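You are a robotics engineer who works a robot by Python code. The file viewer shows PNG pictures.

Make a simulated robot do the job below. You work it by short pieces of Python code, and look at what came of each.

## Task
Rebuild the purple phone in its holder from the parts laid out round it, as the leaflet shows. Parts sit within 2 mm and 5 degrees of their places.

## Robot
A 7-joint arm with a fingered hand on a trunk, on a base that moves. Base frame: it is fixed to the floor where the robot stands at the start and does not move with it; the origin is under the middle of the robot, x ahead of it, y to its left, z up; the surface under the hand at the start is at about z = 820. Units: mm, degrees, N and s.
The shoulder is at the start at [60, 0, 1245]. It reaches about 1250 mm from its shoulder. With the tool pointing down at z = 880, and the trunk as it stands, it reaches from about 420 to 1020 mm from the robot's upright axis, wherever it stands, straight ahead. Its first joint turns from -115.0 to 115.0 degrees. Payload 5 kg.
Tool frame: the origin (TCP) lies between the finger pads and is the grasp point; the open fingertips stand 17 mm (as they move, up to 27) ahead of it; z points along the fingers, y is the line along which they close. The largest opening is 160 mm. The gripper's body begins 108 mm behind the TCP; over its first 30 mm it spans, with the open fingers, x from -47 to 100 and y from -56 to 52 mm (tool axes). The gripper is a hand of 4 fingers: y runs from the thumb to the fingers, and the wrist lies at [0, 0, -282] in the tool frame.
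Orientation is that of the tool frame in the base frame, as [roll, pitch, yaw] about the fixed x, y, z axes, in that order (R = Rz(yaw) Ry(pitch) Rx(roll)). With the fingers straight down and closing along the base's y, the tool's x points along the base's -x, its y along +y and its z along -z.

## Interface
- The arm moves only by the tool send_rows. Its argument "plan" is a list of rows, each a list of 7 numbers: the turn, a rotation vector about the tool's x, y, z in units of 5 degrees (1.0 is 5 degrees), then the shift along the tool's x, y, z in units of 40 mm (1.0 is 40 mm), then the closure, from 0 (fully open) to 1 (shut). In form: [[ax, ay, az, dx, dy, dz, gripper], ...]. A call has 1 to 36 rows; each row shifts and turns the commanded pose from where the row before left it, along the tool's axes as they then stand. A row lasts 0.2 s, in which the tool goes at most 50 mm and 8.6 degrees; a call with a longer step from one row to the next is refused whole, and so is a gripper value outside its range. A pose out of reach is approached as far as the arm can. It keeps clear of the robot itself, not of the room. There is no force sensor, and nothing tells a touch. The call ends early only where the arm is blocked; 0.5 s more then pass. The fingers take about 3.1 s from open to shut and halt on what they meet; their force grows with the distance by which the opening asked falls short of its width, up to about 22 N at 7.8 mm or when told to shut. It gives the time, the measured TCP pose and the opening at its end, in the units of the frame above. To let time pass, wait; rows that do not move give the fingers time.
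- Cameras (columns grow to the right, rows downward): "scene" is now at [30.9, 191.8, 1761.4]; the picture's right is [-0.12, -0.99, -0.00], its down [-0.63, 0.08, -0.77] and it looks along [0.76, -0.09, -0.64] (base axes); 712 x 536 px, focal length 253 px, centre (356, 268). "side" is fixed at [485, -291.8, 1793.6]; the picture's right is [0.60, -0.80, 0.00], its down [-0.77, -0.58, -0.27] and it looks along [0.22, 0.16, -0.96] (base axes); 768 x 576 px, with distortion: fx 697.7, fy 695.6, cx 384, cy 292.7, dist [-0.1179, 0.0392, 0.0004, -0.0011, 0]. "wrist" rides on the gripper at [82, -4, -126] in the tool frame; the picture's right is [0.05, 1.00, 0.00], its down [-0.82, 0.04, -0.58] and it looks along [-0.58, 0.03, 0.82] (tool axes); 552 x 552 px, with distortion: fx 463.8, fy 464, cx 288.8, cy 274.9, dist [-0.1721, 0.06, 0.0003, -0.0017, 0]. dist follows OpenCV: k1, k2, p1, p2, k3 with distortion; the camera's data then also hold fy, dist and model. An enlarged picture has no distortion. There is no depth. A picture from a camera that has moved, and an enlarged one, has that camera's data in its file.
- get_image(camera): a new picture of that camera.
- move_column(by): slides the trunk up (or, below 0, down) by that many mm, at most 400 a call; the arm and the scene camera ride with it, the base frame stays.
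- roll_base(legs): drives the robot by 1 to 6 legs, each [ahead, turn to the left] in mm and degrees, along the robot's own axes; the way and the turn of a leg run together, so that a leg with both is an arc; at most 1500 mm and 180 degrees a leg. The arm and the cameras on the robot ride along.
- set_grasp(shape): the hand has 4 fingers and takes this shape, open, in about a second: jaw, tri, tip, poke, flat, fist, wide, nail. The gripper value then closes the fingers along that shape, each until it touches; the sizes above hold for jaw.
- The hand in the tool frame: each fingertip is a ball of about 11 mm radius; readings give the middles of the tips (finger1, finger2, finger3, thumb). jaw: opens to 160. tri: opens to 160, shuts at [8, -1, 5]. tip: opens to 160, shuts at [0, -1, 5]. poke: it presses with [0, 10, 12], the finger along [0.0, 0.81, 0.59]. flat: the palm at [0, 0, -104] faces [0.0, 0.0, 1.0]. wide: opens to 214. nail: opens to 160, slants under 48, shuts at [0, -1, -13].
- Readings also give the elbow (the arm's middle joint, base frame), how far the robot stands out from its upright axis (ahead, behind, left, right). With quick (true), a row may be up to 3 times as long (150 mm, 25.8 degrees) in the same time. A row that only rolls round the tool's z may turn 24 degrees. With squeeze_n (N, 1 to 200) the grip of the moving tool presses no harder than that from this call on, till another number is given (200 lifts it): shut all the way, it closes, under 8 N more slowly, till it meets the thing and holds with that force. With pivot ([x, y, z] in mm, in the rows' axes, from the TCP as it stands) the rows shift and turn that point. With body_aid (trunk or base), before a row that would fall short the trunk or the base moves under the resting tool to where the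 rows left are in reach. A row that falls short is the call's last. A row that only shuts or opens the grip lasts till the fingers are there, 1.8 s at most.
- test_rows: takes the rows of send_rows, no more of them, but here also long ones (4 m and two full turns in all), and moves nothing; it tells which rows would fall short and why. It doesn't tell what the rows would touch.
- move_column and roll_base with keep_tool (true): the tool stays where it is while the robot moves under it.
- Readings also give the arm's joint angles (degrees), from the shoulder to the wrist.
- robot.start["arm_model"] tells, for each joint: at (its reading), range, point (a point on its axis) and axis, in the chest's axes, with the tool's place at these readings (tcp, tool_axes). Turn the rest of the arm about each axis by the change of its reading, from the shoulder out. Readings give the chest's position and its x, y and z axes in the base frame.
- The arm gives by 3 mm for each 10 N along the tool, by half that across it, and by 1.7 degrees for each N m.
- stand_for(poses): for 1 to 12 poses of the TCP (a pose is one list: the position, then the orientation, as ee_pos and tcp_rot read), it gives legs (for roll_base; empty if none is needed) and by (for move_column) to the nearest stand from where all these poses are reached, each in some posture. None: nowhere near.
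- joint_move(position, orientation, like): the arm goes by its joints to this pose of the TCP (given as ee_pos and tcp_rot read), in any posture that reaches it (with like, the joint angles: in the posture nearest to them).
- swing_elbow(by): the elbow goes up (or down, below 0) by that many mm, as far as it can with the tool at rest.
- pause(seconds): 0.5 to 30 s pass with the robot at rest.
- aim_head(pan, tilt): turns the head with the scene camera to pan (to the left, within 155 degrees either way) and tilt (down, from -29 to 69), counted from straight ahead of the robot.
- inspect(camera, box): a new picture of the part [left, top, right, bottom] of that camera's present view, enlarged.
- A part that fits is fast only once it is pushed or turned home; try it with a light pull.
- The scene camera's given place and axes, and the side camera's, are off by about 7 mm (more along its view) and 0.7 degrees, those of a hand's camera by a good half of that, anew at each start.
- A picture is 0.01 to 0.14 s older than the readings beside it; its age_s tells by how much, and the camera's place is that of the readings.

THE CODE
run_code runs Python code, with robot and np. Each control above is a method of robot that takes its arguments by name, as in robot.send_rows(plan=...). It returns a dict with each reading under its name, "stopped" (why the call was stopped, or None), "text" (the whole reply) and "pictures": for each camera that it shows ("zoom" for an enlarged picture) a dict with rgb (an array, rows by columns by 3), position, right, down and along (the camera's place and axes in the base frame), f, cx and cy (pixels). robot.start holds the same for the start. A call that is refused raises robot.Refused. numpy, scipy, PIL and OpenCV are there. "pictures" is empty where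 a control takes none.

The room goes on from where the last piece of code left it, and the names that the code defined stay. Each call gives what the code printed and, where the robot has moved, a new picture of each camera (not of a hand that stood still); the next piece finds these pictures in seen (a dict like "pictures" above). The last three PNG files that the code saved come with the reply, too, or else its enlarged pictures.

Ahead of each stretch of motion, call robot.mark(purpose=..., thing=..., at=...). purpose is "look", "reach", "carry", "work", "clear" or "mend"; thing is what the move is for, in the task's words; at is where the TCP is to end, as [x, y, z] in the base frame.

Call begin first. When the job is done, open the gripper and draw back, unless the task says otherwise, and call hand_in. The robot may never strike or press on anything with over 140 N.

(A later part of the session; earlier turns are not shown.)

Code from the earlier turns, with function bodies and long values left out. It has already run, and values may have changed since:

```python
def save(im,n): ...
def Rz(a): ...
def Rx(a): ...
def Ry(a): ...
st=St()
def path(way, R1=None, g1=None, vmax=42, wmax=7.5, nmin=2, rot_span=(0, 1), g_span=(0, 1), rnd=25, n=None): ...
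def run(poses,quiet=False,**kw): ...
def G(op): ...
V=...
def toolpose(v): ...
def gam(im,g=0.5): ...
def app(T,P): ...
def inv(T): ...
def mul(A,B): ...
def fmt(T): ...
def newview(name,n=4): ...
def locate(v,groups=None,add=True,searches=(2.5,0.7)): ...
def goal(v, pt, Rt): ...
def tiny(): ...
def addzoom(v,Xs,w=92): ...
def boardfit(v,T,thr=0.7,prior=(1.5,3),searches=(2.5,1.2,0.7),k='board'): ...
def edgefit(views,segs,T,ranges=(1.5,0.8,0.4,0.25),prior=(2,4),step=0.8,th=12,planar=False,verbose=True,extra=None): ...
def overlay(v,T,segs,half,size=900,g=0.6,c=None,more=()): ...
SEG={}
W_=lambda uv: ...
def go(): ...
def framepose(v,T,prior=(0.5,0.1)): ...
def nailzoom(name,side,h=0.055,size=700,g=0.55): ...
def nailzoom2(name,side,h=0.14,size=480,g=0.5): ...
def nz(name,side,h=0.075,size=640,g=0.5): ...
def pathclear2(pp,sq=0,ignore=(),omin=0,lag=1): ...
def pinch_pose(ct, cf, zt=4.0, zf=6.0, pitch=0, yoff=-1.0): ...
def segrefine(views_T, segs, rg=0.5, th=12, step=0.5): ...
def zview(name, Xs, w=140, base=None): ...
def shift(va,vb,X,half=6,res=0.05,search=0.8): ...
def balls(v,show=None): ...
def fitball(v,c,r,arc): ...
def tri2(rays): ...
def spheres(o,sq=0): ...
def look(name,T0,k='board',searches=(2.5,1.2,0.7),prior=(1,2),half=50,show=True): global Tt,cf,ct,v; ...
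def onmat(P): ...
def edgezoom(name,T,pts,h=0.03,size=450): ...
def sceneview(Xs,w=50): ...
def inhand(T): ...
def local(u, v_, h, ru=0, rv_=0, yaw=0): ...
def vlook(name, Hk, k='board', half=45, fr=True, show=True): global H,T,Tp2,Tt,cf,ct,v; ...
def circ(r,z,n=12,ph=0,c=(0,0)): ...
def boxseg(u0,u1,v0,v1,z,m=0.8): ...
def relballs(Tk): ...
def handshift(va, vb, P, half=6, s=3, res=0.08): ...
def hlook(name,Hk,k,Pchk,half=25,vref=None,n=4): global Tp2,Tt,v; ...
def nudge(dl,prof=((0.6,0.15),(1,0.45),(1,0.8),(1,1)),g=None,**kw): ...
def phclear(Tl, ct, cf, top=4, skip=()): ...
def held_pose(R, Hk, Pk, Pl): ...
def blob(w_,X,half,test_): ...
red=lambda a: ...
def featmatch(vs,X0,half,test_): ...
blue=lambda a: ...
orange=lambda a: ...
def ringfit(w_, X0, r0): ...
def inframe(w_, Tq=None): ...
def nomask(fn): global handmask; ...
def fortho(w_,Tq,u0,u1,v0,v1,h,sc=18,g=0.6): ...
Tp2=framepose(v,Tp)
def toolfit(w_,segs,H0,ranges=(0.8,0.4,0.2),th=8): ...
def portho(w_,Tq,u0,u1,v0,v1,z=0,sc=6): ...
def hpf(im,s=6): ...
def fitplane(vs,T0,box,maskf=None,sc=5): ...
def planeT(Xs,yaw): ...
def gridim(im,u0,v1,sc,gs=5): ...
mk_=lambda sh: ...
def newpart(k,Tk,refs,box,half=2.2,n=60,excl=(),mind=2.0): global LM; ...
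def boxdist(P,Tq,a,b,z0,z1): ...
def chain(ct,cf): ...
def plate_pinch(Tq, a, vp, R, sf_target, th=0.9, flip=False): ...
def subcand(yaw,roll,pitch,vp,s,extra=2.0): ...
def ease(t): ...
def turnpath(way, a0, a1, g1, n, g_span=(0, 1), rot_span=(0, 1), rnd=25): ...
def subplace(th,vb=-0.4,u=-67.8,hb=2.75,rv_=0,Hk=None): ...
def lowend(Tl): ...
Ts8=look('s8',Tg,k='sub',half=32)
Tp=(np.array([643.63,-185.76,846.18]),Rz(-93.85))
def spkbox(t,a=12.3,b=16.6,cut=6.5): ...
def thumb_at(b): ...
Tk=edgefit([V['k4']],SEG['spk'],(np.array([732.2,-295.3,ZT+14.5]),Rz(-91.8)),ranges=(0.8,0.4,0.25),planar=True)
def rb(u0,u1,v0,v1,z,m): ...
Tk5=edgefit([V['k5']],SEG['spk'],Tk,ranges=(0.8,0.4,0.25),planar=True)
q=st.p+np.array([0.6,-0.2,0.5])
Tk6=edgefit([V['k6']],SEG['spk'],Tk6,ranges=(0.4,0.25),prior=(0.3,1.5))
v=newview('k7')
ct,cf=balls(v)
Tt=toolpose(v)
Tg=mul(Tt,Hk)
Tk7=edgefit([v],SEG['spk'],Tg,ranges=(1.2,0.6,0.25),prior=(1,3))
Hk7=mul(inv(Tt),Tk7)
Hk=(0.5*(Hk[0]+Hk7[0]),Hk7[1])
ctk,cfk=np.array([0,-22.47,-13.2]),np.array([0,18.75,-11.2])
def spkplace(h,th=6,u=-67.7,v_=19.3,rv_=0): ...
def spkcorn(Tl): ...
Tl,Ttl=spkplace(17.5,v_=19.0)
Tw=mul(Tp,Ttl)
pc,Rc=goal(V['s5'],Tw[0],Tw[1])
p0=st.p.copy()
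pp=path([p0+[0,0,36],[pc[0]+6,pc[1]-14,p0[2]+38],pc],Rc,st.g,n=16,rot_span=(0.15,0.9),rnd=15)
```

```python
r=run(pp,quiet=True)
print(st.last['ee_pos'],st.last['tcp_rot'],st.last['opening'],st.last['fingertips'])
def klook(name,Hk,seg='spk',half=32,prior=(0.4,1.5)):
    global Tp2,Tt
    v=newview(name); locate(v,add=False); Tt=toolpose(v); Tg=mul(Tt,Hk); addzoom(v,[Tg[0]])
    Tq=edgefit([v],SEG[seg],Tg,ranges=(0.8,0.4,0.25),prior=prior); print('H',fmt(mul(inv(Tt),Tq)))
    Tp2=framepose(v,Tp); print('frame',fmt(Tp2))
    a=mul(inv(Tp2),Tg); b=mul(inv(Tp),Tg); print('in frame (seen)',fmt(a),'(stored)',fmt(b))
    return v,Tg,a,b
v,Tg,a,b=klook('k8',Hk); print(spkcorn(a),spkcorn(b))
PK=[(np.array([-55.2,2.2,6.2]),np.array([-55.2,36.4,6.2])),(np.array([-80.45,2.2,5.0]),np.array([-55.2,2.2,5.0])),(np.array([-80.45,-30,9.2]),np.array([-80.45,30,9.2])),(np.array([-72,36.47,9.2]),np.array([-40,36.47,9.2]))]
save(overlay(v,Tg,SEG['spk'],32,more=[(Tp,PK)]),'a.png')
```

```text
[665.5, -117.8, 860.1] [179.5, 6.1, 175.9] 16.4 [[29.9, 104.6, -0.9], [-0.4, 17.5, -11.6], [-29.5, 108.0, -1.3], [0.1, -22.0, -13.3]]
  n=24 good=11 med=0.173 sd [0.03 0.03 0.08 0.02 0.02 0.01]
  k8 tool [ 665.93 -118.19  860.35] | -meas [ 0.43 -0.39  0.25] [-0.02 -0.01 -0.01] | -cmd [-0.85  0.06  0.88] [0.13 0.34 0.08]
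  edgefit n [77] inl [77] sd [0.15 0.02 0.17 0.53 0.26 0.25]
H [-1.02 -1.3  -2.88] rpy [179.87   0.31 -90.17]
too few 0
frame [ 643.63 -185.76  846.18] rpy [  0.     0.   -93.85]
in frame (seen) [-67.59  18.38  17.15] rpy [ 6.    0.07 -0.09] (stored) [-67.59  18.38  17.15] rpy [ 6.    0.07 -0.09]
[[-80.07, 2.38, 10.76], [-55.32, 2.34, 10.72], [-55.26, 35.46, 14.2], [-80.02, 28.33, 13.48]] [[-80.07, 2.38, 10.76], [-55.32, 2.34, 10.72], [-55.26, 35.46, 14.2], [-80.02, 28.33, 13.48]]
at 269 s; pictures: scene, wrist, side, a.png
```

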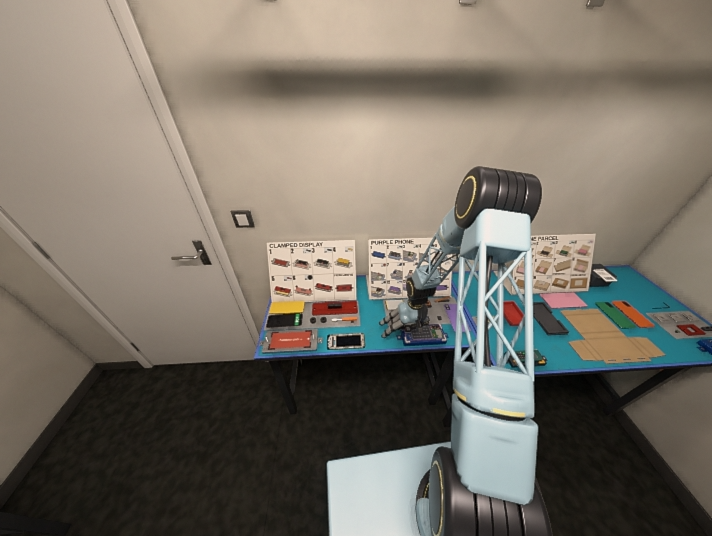

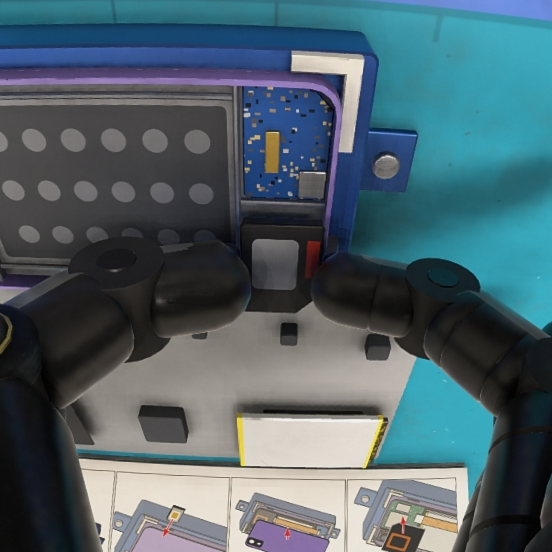

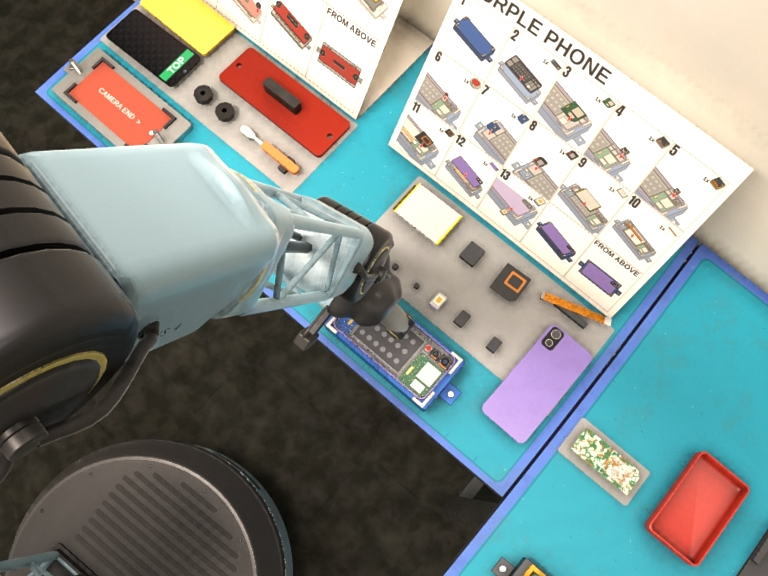

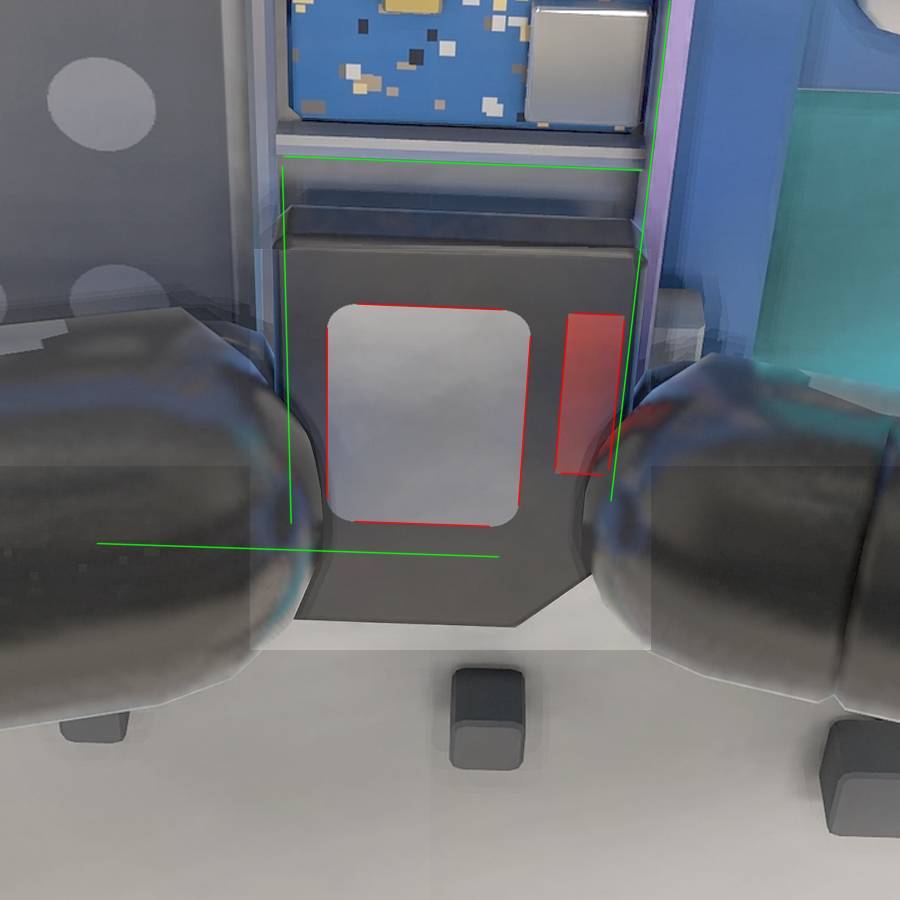

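```python
SUBL=(np.array([-67.93,-17.57,3.55]),Rz(-0.05))
def frame_by_sub(v):
    Ts=boardfit(v,mul(Tp,SUBL),k='sub',thr=0.6,prior=(0.8,0.15)); 
    return mul(Ts,inv(SUBL))
addzoom(V['k8'],[app(Tp,[-68,-10,3.5]),app(Tp,[-68,-26,3.5])])
Tq=frame_by_sub(V['k8']); print(fmt(Tq))
a=mul(inv(Tq),Tg); print(fmt(a),spkcorn(a))
im=portho(V['k8'],Tq,-84,-51,-12,14,5.6,sc=26); im1=gridim(gam(im,0.6),-84,14,26,1)
save(im1,'a.png')
im=portho(V['s8'],mul(Ts8,inv(SUBL)),-84,-51,-4,40,6.5,sc=22); save(gridim(gam(im,0.6),-84,40,22,1),'b.png')
```

```text
n=35 good=34 med=0.050 sd [0.06 0.01 0.13 0.13 0.12 0.05]
[ 643.82 -185.68  845.97] rpy [  0.04  -0.1  -93.8 ]
[-67.44  18.26  17.46] rpy [ 5.95  0.17 -0.13] [[-79.95, 2.27, 11.1], [-55.2, 2.21, 11.02], [-55.11, 35.33, 14.48], [-79.88, 28.23, 13.8]]
at 269 s; pictures: a.png, b.png
```

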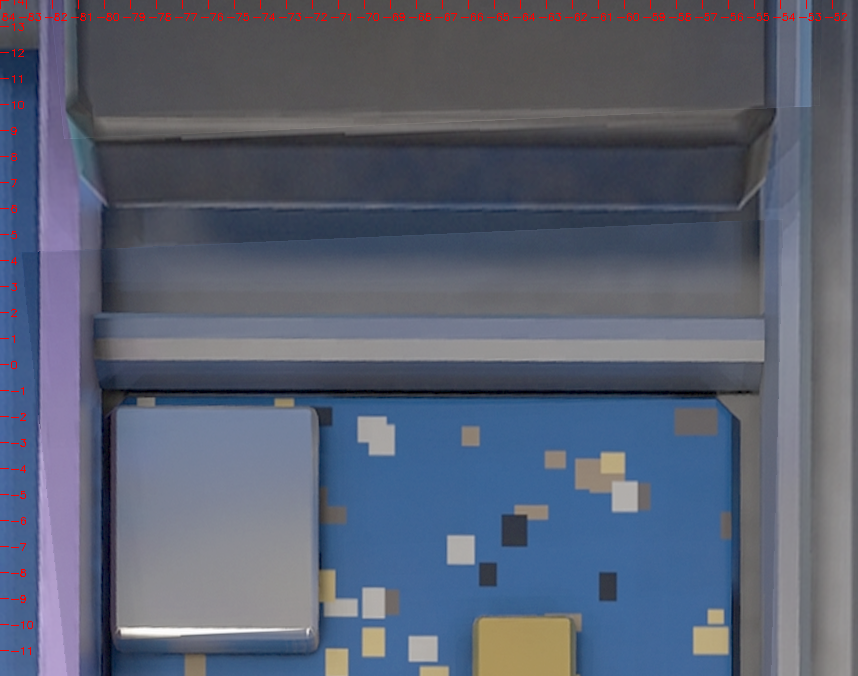

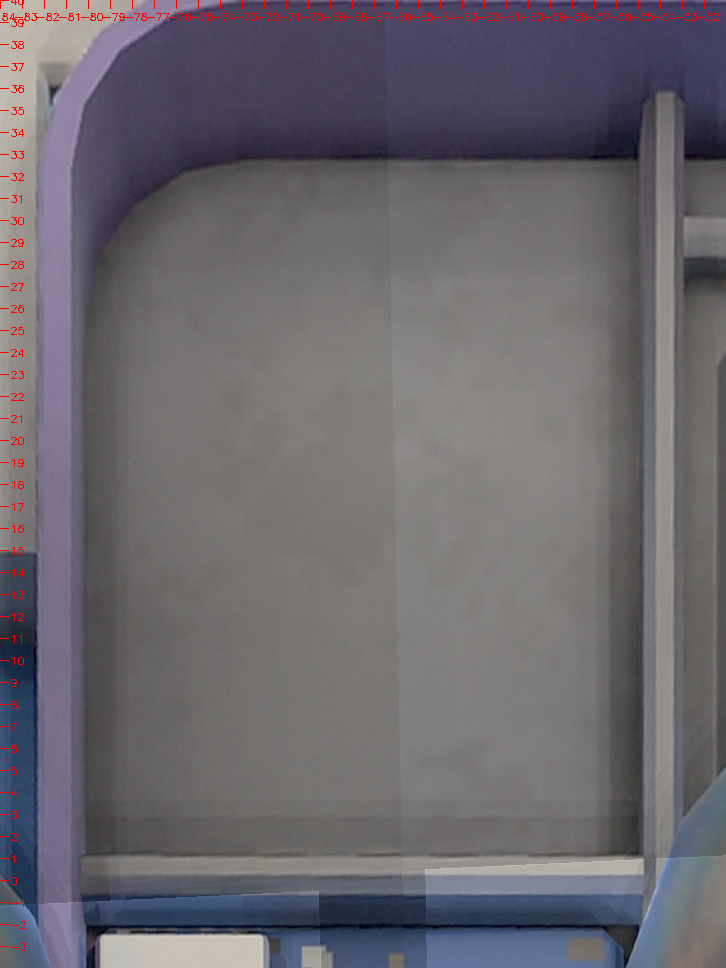

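```python
def klook(name,Hk,seg='spk',prior=(0.4,1.5)):
    global Tp2,Tt
    v=newview(name); locate(v,add=False); Tt=toolpose(v); Tg=mul(Tt,Hk); addzoom(v,[Tg[0],app(Tp,[-68,-10,3.5]),app(Tp,[-68,-26,3.5])])
    Tq=edgefit([v],SEG[seg],Tg,ranges=(0.8,0.4,0.25),prior=prior); print('H',fmt(mul(inv(Tt),Tq)))
    Tp2=frame_by_sub(v); print('frame',fmt(Tp2))
    a=mul(inv(Tp2),Tq); b=mul(inv(Tp),Tg); print('in frame (seen)',fmt(a),'(stored)',fmt(b))
    return v,Tq,a,b
nudge([0.1,0.35,-3.0],quiet=True)
v,Tg,a,b=klook('k9',Hk); print(spkcorn(a),spkcorn(b))
save(overlay(v,Tg,SEG['spk'],28,more=[(Tp2,PK)]),'a.png')
```

```text
n=23 good=11 med=0.169 sd [0.03 0.03 0.08 0.02 0.02 0.01]
  k9 tool [ 667.25 -118.65  858.3 ] | -meas [-0.75  0.45  0.3 ] [-0.06  0.07  0.01] | -cmd [ 0.12 -0.28  1.83] [ 0.06 -0.08  0.1 ]
  edgefit n [79] inl [79] sd [0.15 0.02 0.17 0.53 0.26 0.25]
H [-1.02 -1.24 -2.9 ] rpy [179.86   0.5  -90.18]
  n=35 good=33 med=0.061 sd [0.06 0.01 0.13 0.13 0.12 0.05]
frame [ 643.79 -185.8   846.33] rpy [  0.01  -0.1  -93.79]
in frame (seen) [-67.27  19.64  15.07] rpy [ 6.39  0.01 -0.12] (stored) [-67.22  19.7   15.11] rpy [ 6.42  0.03 -0.07]
[[-79.75, 3.69, 8.55], [-55.0, 3.64, 8.55], [-54.93, 36.73, 12.25], [-79.7, 29.63, 11.46]] [[-79.69, 3.74, 8.59], [-54.94, 3.71, 8.58], [-54.9, 36.8, 12.3], [-79.66, 29.68, 11.5]]
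at 270 s; pictures: scene, wrist, side, a.png
```

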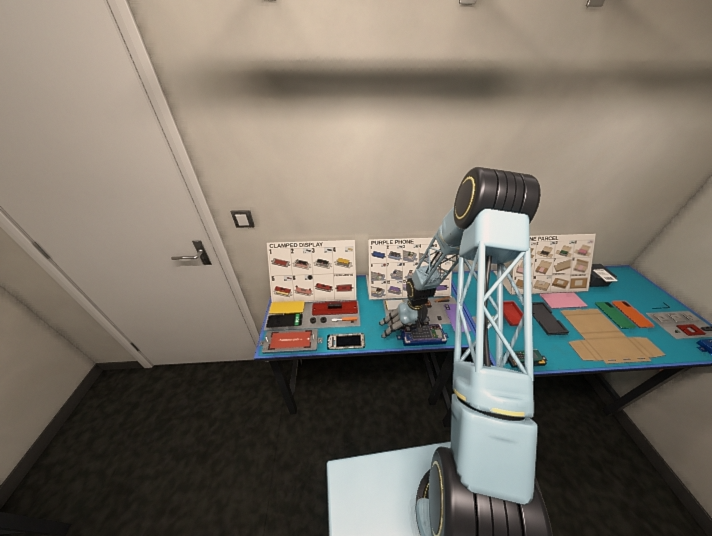

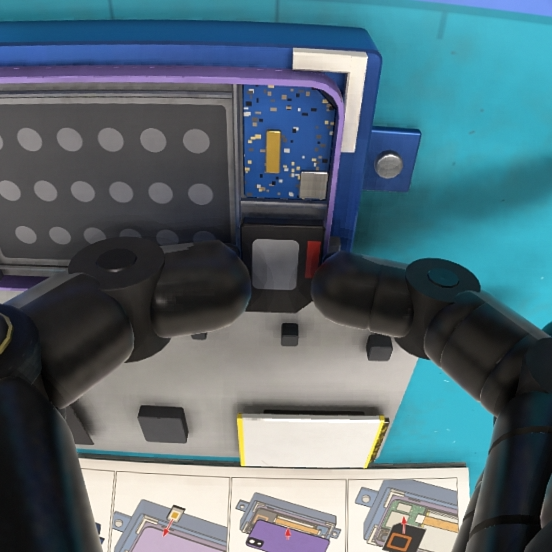

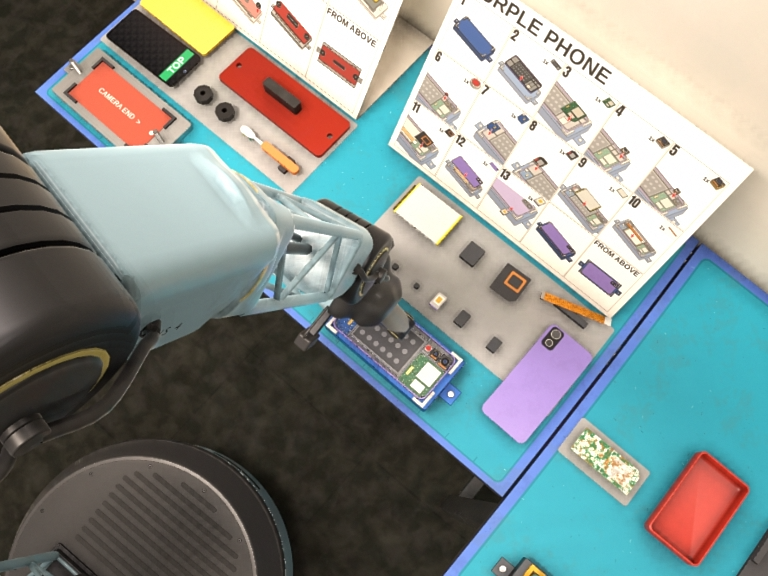

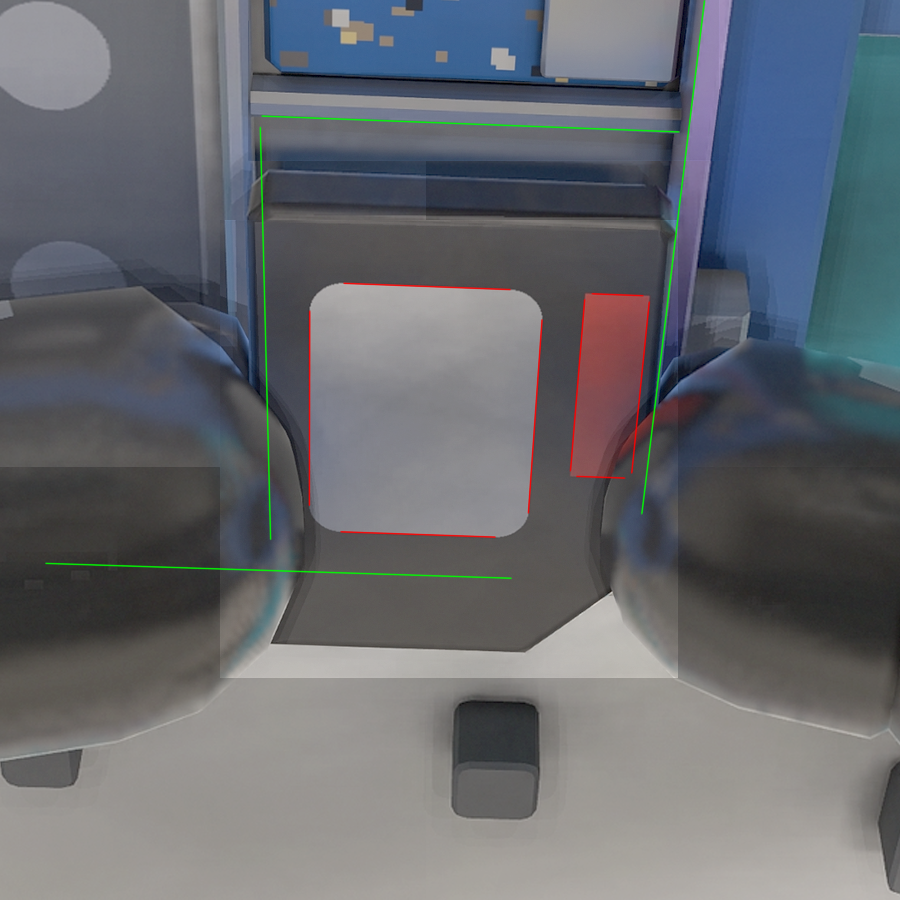

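```python
nudge([-0.25,-0.65,-2.0],quiet=True)
v,Tg,a,b=klook('k10',Hk); print(spkcorn(a),spkcorn(b))
tiny()
```

```text
n=24 good=12 med=0.158 sd [0.03 0.03 0.07 0.02 0.02 0.01]
  k10 tool [ 666.56 -118.38  856.19] | -meas [-1.24  0.62  0.39] [-0.03  0.04  0.04] | -cmd [ 0.07 -0.31  1.71] [ 0.09 -0.01  0.13]
  edgefit n [86] inl [86] sd [0.14 0.02 0.16 0.47 0.25 0.23]
H [-1.05 -0.8  -2.91] rpy [179.66   2.4  -90.32]
  n=35 good=33 med=0.052 sd [0.06 0.01 0.13 0.12 0.12 0.05]
frame [ 643.72 -185.8   846.41] rpy [ -0.02  -0.11 -93.78]
in frame (seen) [-67.93  19.05  12.91] rpy [ 6.14 -1.85 -0.17] (stored) [-67.44  19.01  12.99] rpy [ 6.34  0.06 -0.03]
[[-80.21, 3.09, 6.07], [-55.48, 3.01, 6.86], [-55.49, 36.12, 10.43], [-80.23, 29.04, 8.86]] [[-79.9, 3.03, 6.5], [-55.15, 3.02, 6.47], [-55.13, 36.12, 10.15], [-79.88, 28.97, 9.38]]
at 271 s; pictures: scene, wrist, side, t.png
```

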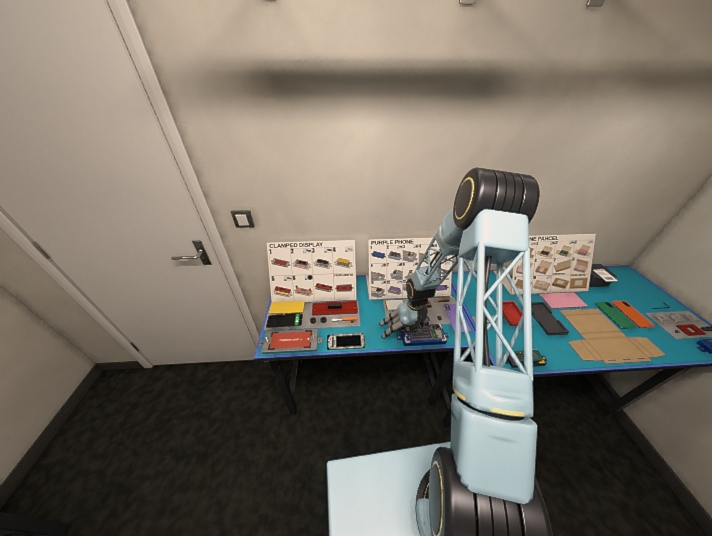

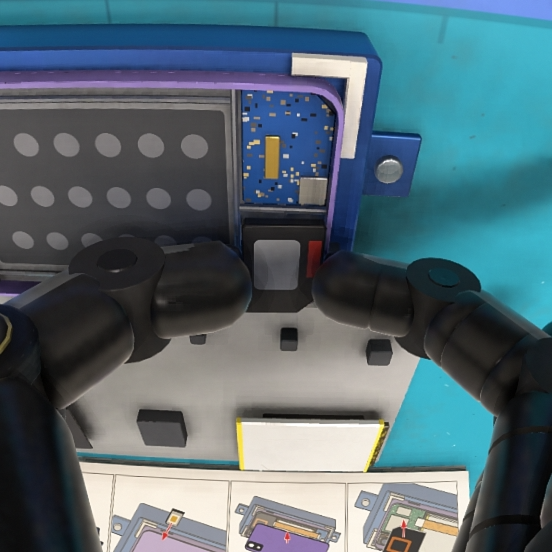

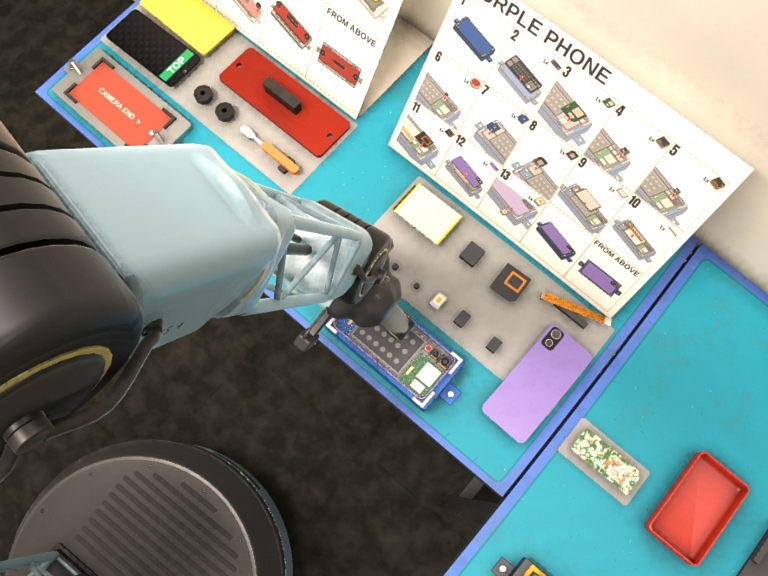

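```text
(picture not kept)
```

```python
v=V['k10']; addzoom(v,[app(Tp2,[-55.5,4,7]),app(Tp2,[-80,4,7])],w=60)
ct,cf=balls(v); print(st.last['opening'],st.last['fingertips'])
save(overlay(v,Tg,SEG['spk'],28,more=[(Tp2,PK)]),'a.png')
ims=[overlay(v,Tg,[],6,size=700,c=app(Tp2,c_),g=0.5) for c_ in ([-55.5,4,7],[-80,4,7])]
save(np.hstack(ims),'b.png')
print(handshift(V['k9'],V['k10'],app(Hk,[-5,-11,0]),half=4,s=2))
```

```text
thumb [  0.   -22.23 -13.7 ] read [  0.3 -22.6 -13.3] finger [  0.    19.09 -10.74] read [ -0.2  19.8 -10.1]
16.2 [[29.9, 104.6, -0.9], [-0.2, 19.8, -10.1], [-29.5, 108.0, -1.3], [0.3, -22.6, -13.3]]
(array([0.4, 0. ]), 0.98)
at 271 s; pictures: a.png, b.png
```

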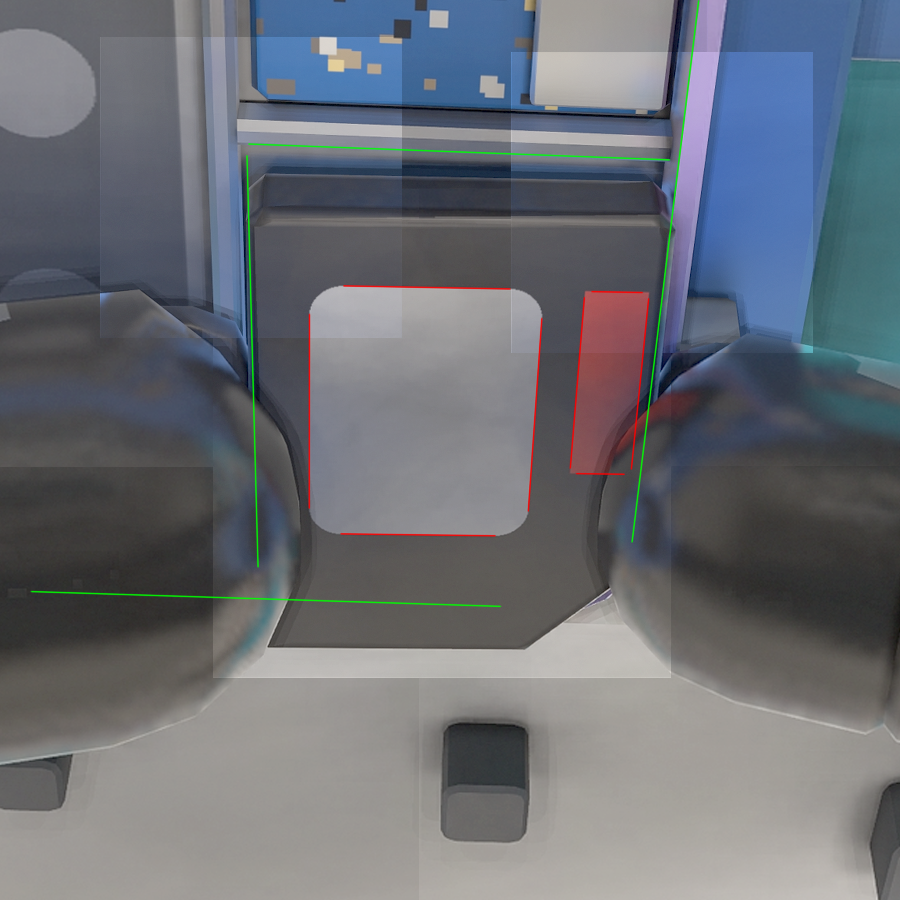

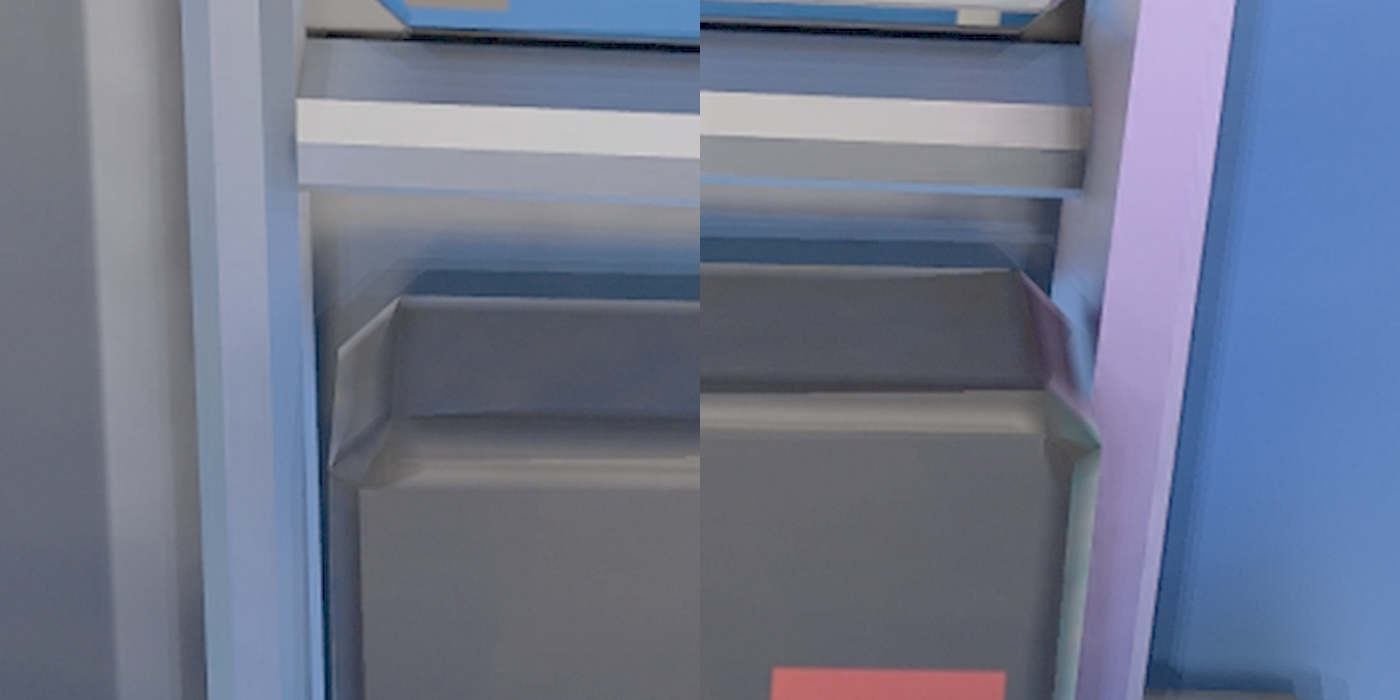

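```python
Hk=mul(inv(toolpose(V['k10'])),Tg)
nudge([0.35,-0.15,-1.8],quiet=True)
v,Tg,a,b=klook('k11',Hk); print(spkcorn(a),spkcorn(b))
save(overlay(v,Tg,SEG['spk'],28,more=[(Tp2,PK)]),'a.png')
```

```text
n=25 good=10 med=0.221 sd [0.03 0.03 0.08 0.02 0.02 0.01]
  k11 tool [ 666.29 -118.22  854.92] | -meas [-0.11  0.58  0.12] [-0.01  0.07  0.04] | -cmd [-0.03  0.19  2.25] [ 0.11 -0.09  0.13]
  edgefit n [85] inl [85] sd [0.14 0.02 0.16 0.46 0.25 0.23]
H [-1.06 -0.92 -3.04] rpy [179.72   1.82 -90.21]
  n=35 good=32 med=0.052 sd [0.06 0.01 0.13 0.12 0.12 0.05]
frame [ 643.83 -185.72  846.26] rpy [ -0.    -0.09 -93.78]
in frame (seen) [-67.85  18.66  11.91] rpy [ 6.27 -1.25 -0.22] (stored) [-68.08  18.78  11.74] rpy [ 6.2  -1.93 -0.11]
[[-80.22, 2.72, 5.16], [-55.48, 2.62, 5.7], [-55.43, 35.73, 9.33], [-80.18, 28.66, 8.01]] [[-80.33, 2.8, 4.86], [-55.6, 2.76, 5.7], [-55.66, 35.86, 9.29], [-80.38, 28.75, 7.68]]
at 272 s; pictures: scene, wrist, side, a.png
```

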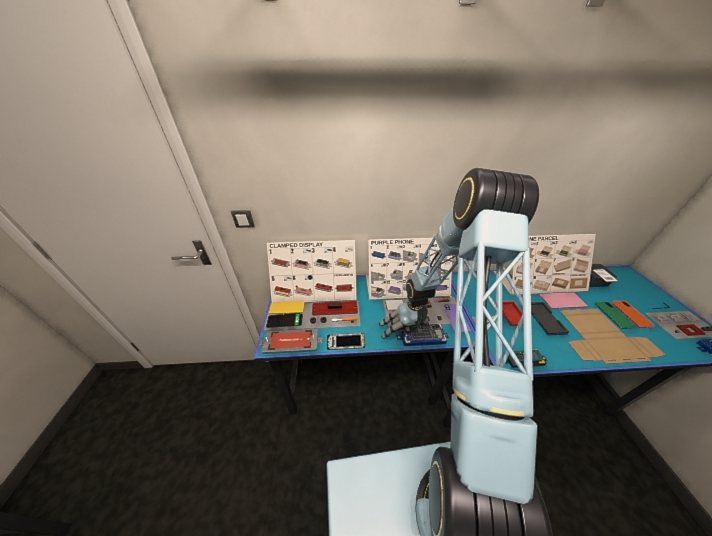

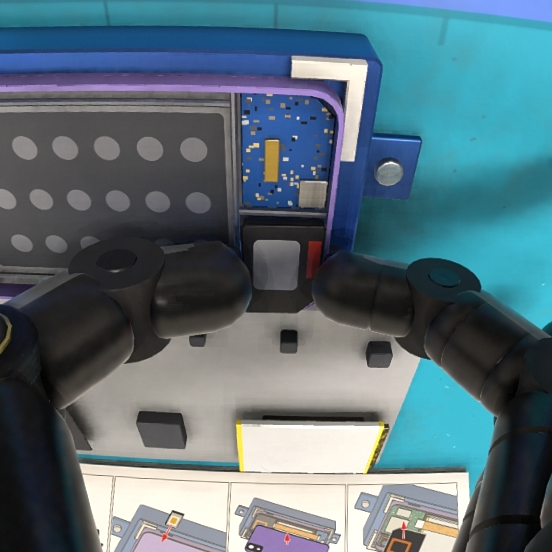

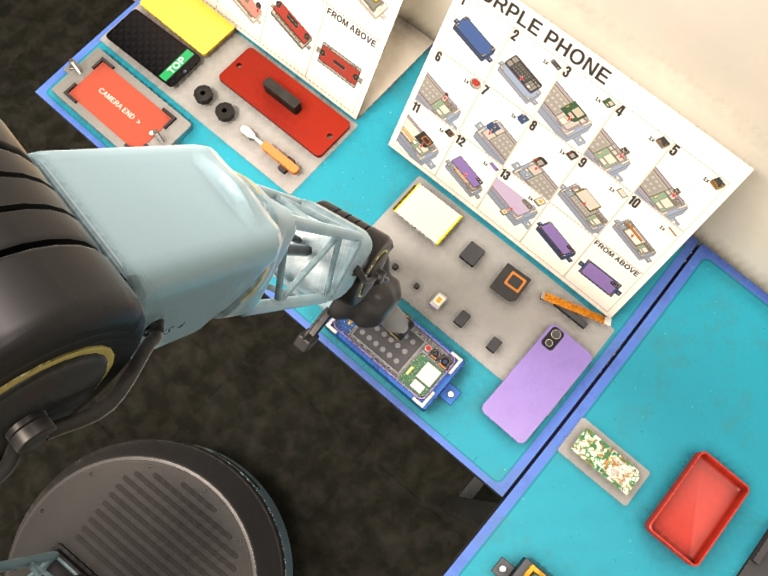

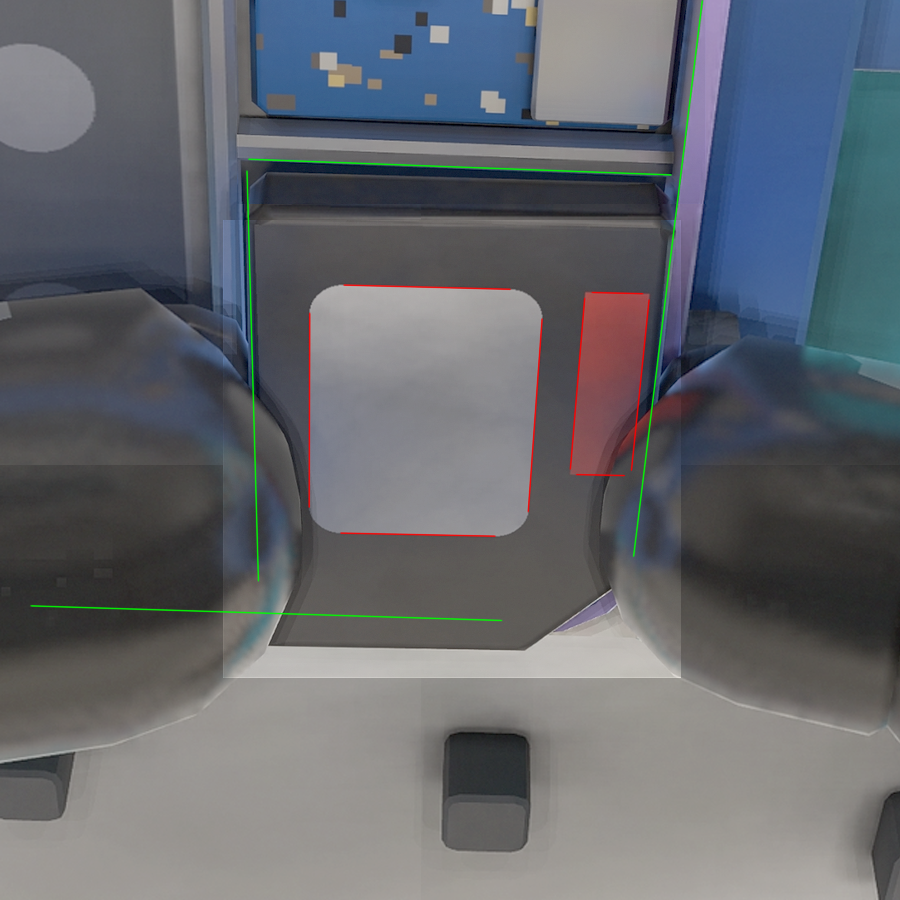

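```python
Hk=mul(inv(toolpose(V['k11'])),Tg)
nudge([0.25,0.1,-1.1],prof=((1,0.5),(1,1),(1,1)),quiet=True)
v,Tg,a,b=klook('k12',Hk); print(spkcorn(a),spkcorn(b)); ct,cf=balls(v)
print(phclear(mul(inv(Tp2),Tt),ct,cf))
save(overlay(v,Tg,SEG['spk'],28,more=[(Tp2,PK)]),'a.png')
```

```text
n=24 good=11 med=0.174 sd [0.03 0.03 0.08 0.02 0.02 0.01]
  k12 tool [ 666.32 -118.24  854.91] | -meas [-0.18  0.56  0.21] [-0.01  0.07  0.03] | -cmd [-0.08  0.43  3.34] [ 0.11 -0.08  0.12]
  edgefit n [85] inl [85] sd [0.14 0.02 0.16 0.49 0.26 0.24]
H [-1.05 -0.93 -3.07] rpy [179.73   1.69 -90.22]
  n=35 good=32 med=0.055 sd [0.06 0.01 0.13 0.12 0.12 0.05]
frame [ 643.86 -185.73  846.28] rpy [  0.01  -0.11 -93.79]
in frame (seen) [-67.85  18.65  11.92] rpy [ 6.26 -1.11 -0.2 ] (stored) [-67.94  18.81  11.87] rpy [ 6.26 -1.35 -0.16]
[[-80.22, 2.7, 5.2], [-55.48, 2.61, 5.68], [-55.43, 35.71, 9.31], [-80.19, 28.65, 8.04]] [[-80.28, 2.86, 5.09], [-55.54, 2.79, 5.68], [-55.53, 35.89, 9.31], [-80.28, 28.8, 7.94]]
  thumb [  0.   -22.31 -13.69] read [  0.3 -22.6 -13.3] finger [  0.    19.07 -11.06] read [  0.4  19.3 -11.5]
[(1.11, 'f', 'rim-u'), (3.82, 't', 'xrib2'), (6.53, 't', 'floor'), (7.62, 'f', 'floor')]
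at 273 s; pictures: scene, wrist, side, a.png
```

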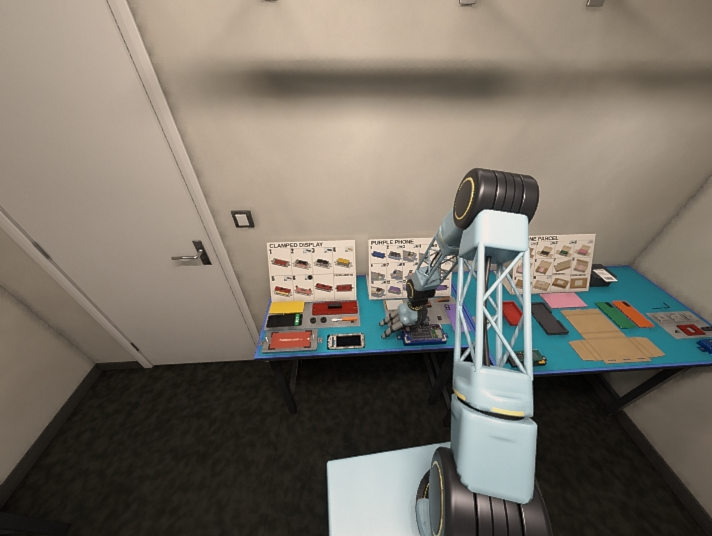

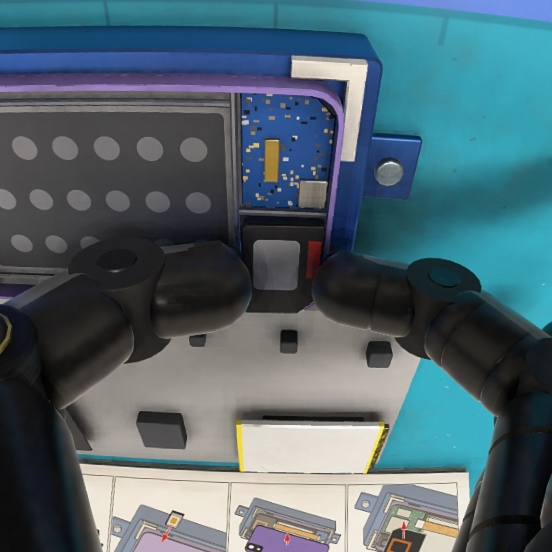

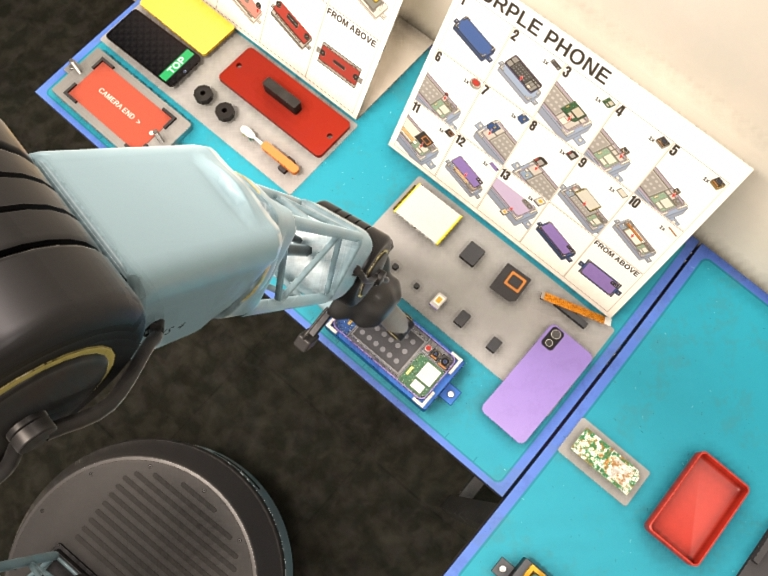

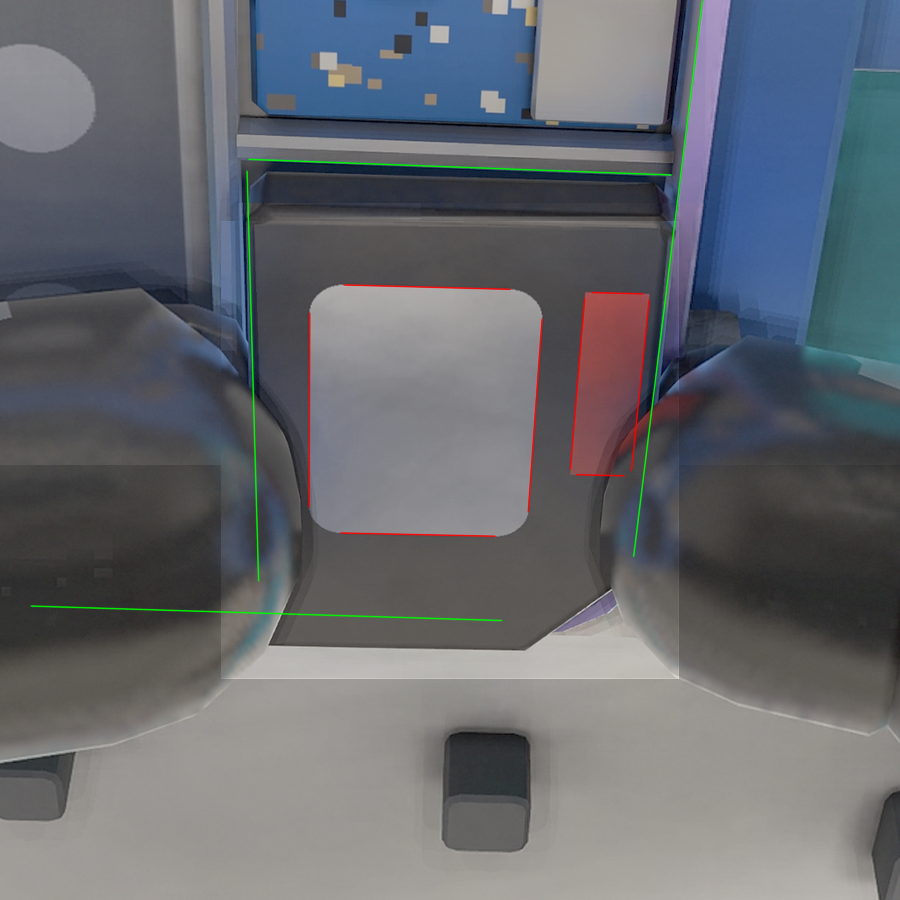

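```python
robot.mark(purpose='clear',thing='speaker',at=[float(x) for x in np.round(st.p+[0,0,3],1)])
q=st.p+Tp[1]@np.array([-0.15,0.1,1.8])
r=run([(q,st.R,st.g),(q,st.R,st.g),(q,st.R,G(21.5)),(q,st.R,G(21.5)),(q,st.R,G(21.5))],quiet=True)
print(st.last['ee_pos'],st.last['opening'],st.last['fingertips'])
v=newview('k13'); locate(v,add=False); addzoom(v,[app(Tp,[-68,19,7]),app(Tp,[-68,-10,3.5]),app(Tp,[-68,-26,3.5])])
Tp2=frame_by_sub(v); print(fmt(Tp2))
Tq=edgefit([v],SEG['spk'],mul(Tp2,local(-67.5,19.2,7.3)),ranges=(1.5,0.8,0.4,0.25),prior=(2,4)); print(fmt(mul(inv(Tp2),Tq)))
save(overlay(v,Tq,SEG['spk'],28,more=[(Tp2,PK)]),'a.png')
```

```text
[666.5, -118.8, 854.6] 22.2 [[30.5, 121.0, -12.1], [0.4, 21.2, -11.7], [-29.8, 119.1, -10.1], [0.5, -24.1, -14.0]]
  n=24 good=11 med=0.167 sd [0.03 0.03 0.08 0.02 0.02 0.01]
  k13 tool [ 666.35 -118.26  854.8 ] | -meas [-0.15  0.54  0.2 ] [-0.04  0.08  0.02] | -cmd [-0.16  0.26  1.42] [ 0.07 -0.08  0.11]
  n=35 good=31 med=0.052 sd [0.06 0.01 0.13 0.12 0.12 0.05]
[ 643.83 -185.75  846.34] rpy [  0.03  -0.05 -93.76]
  edgefit n [96] inl [96] sd [0.15 0.02 0.17 0.38 0.22 0.18]
[-67.38  20.47   8.11] rpy [-0.05 -0.01 -0.93]
at 274 s; pictures: scene, wrist, side, a.png
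```

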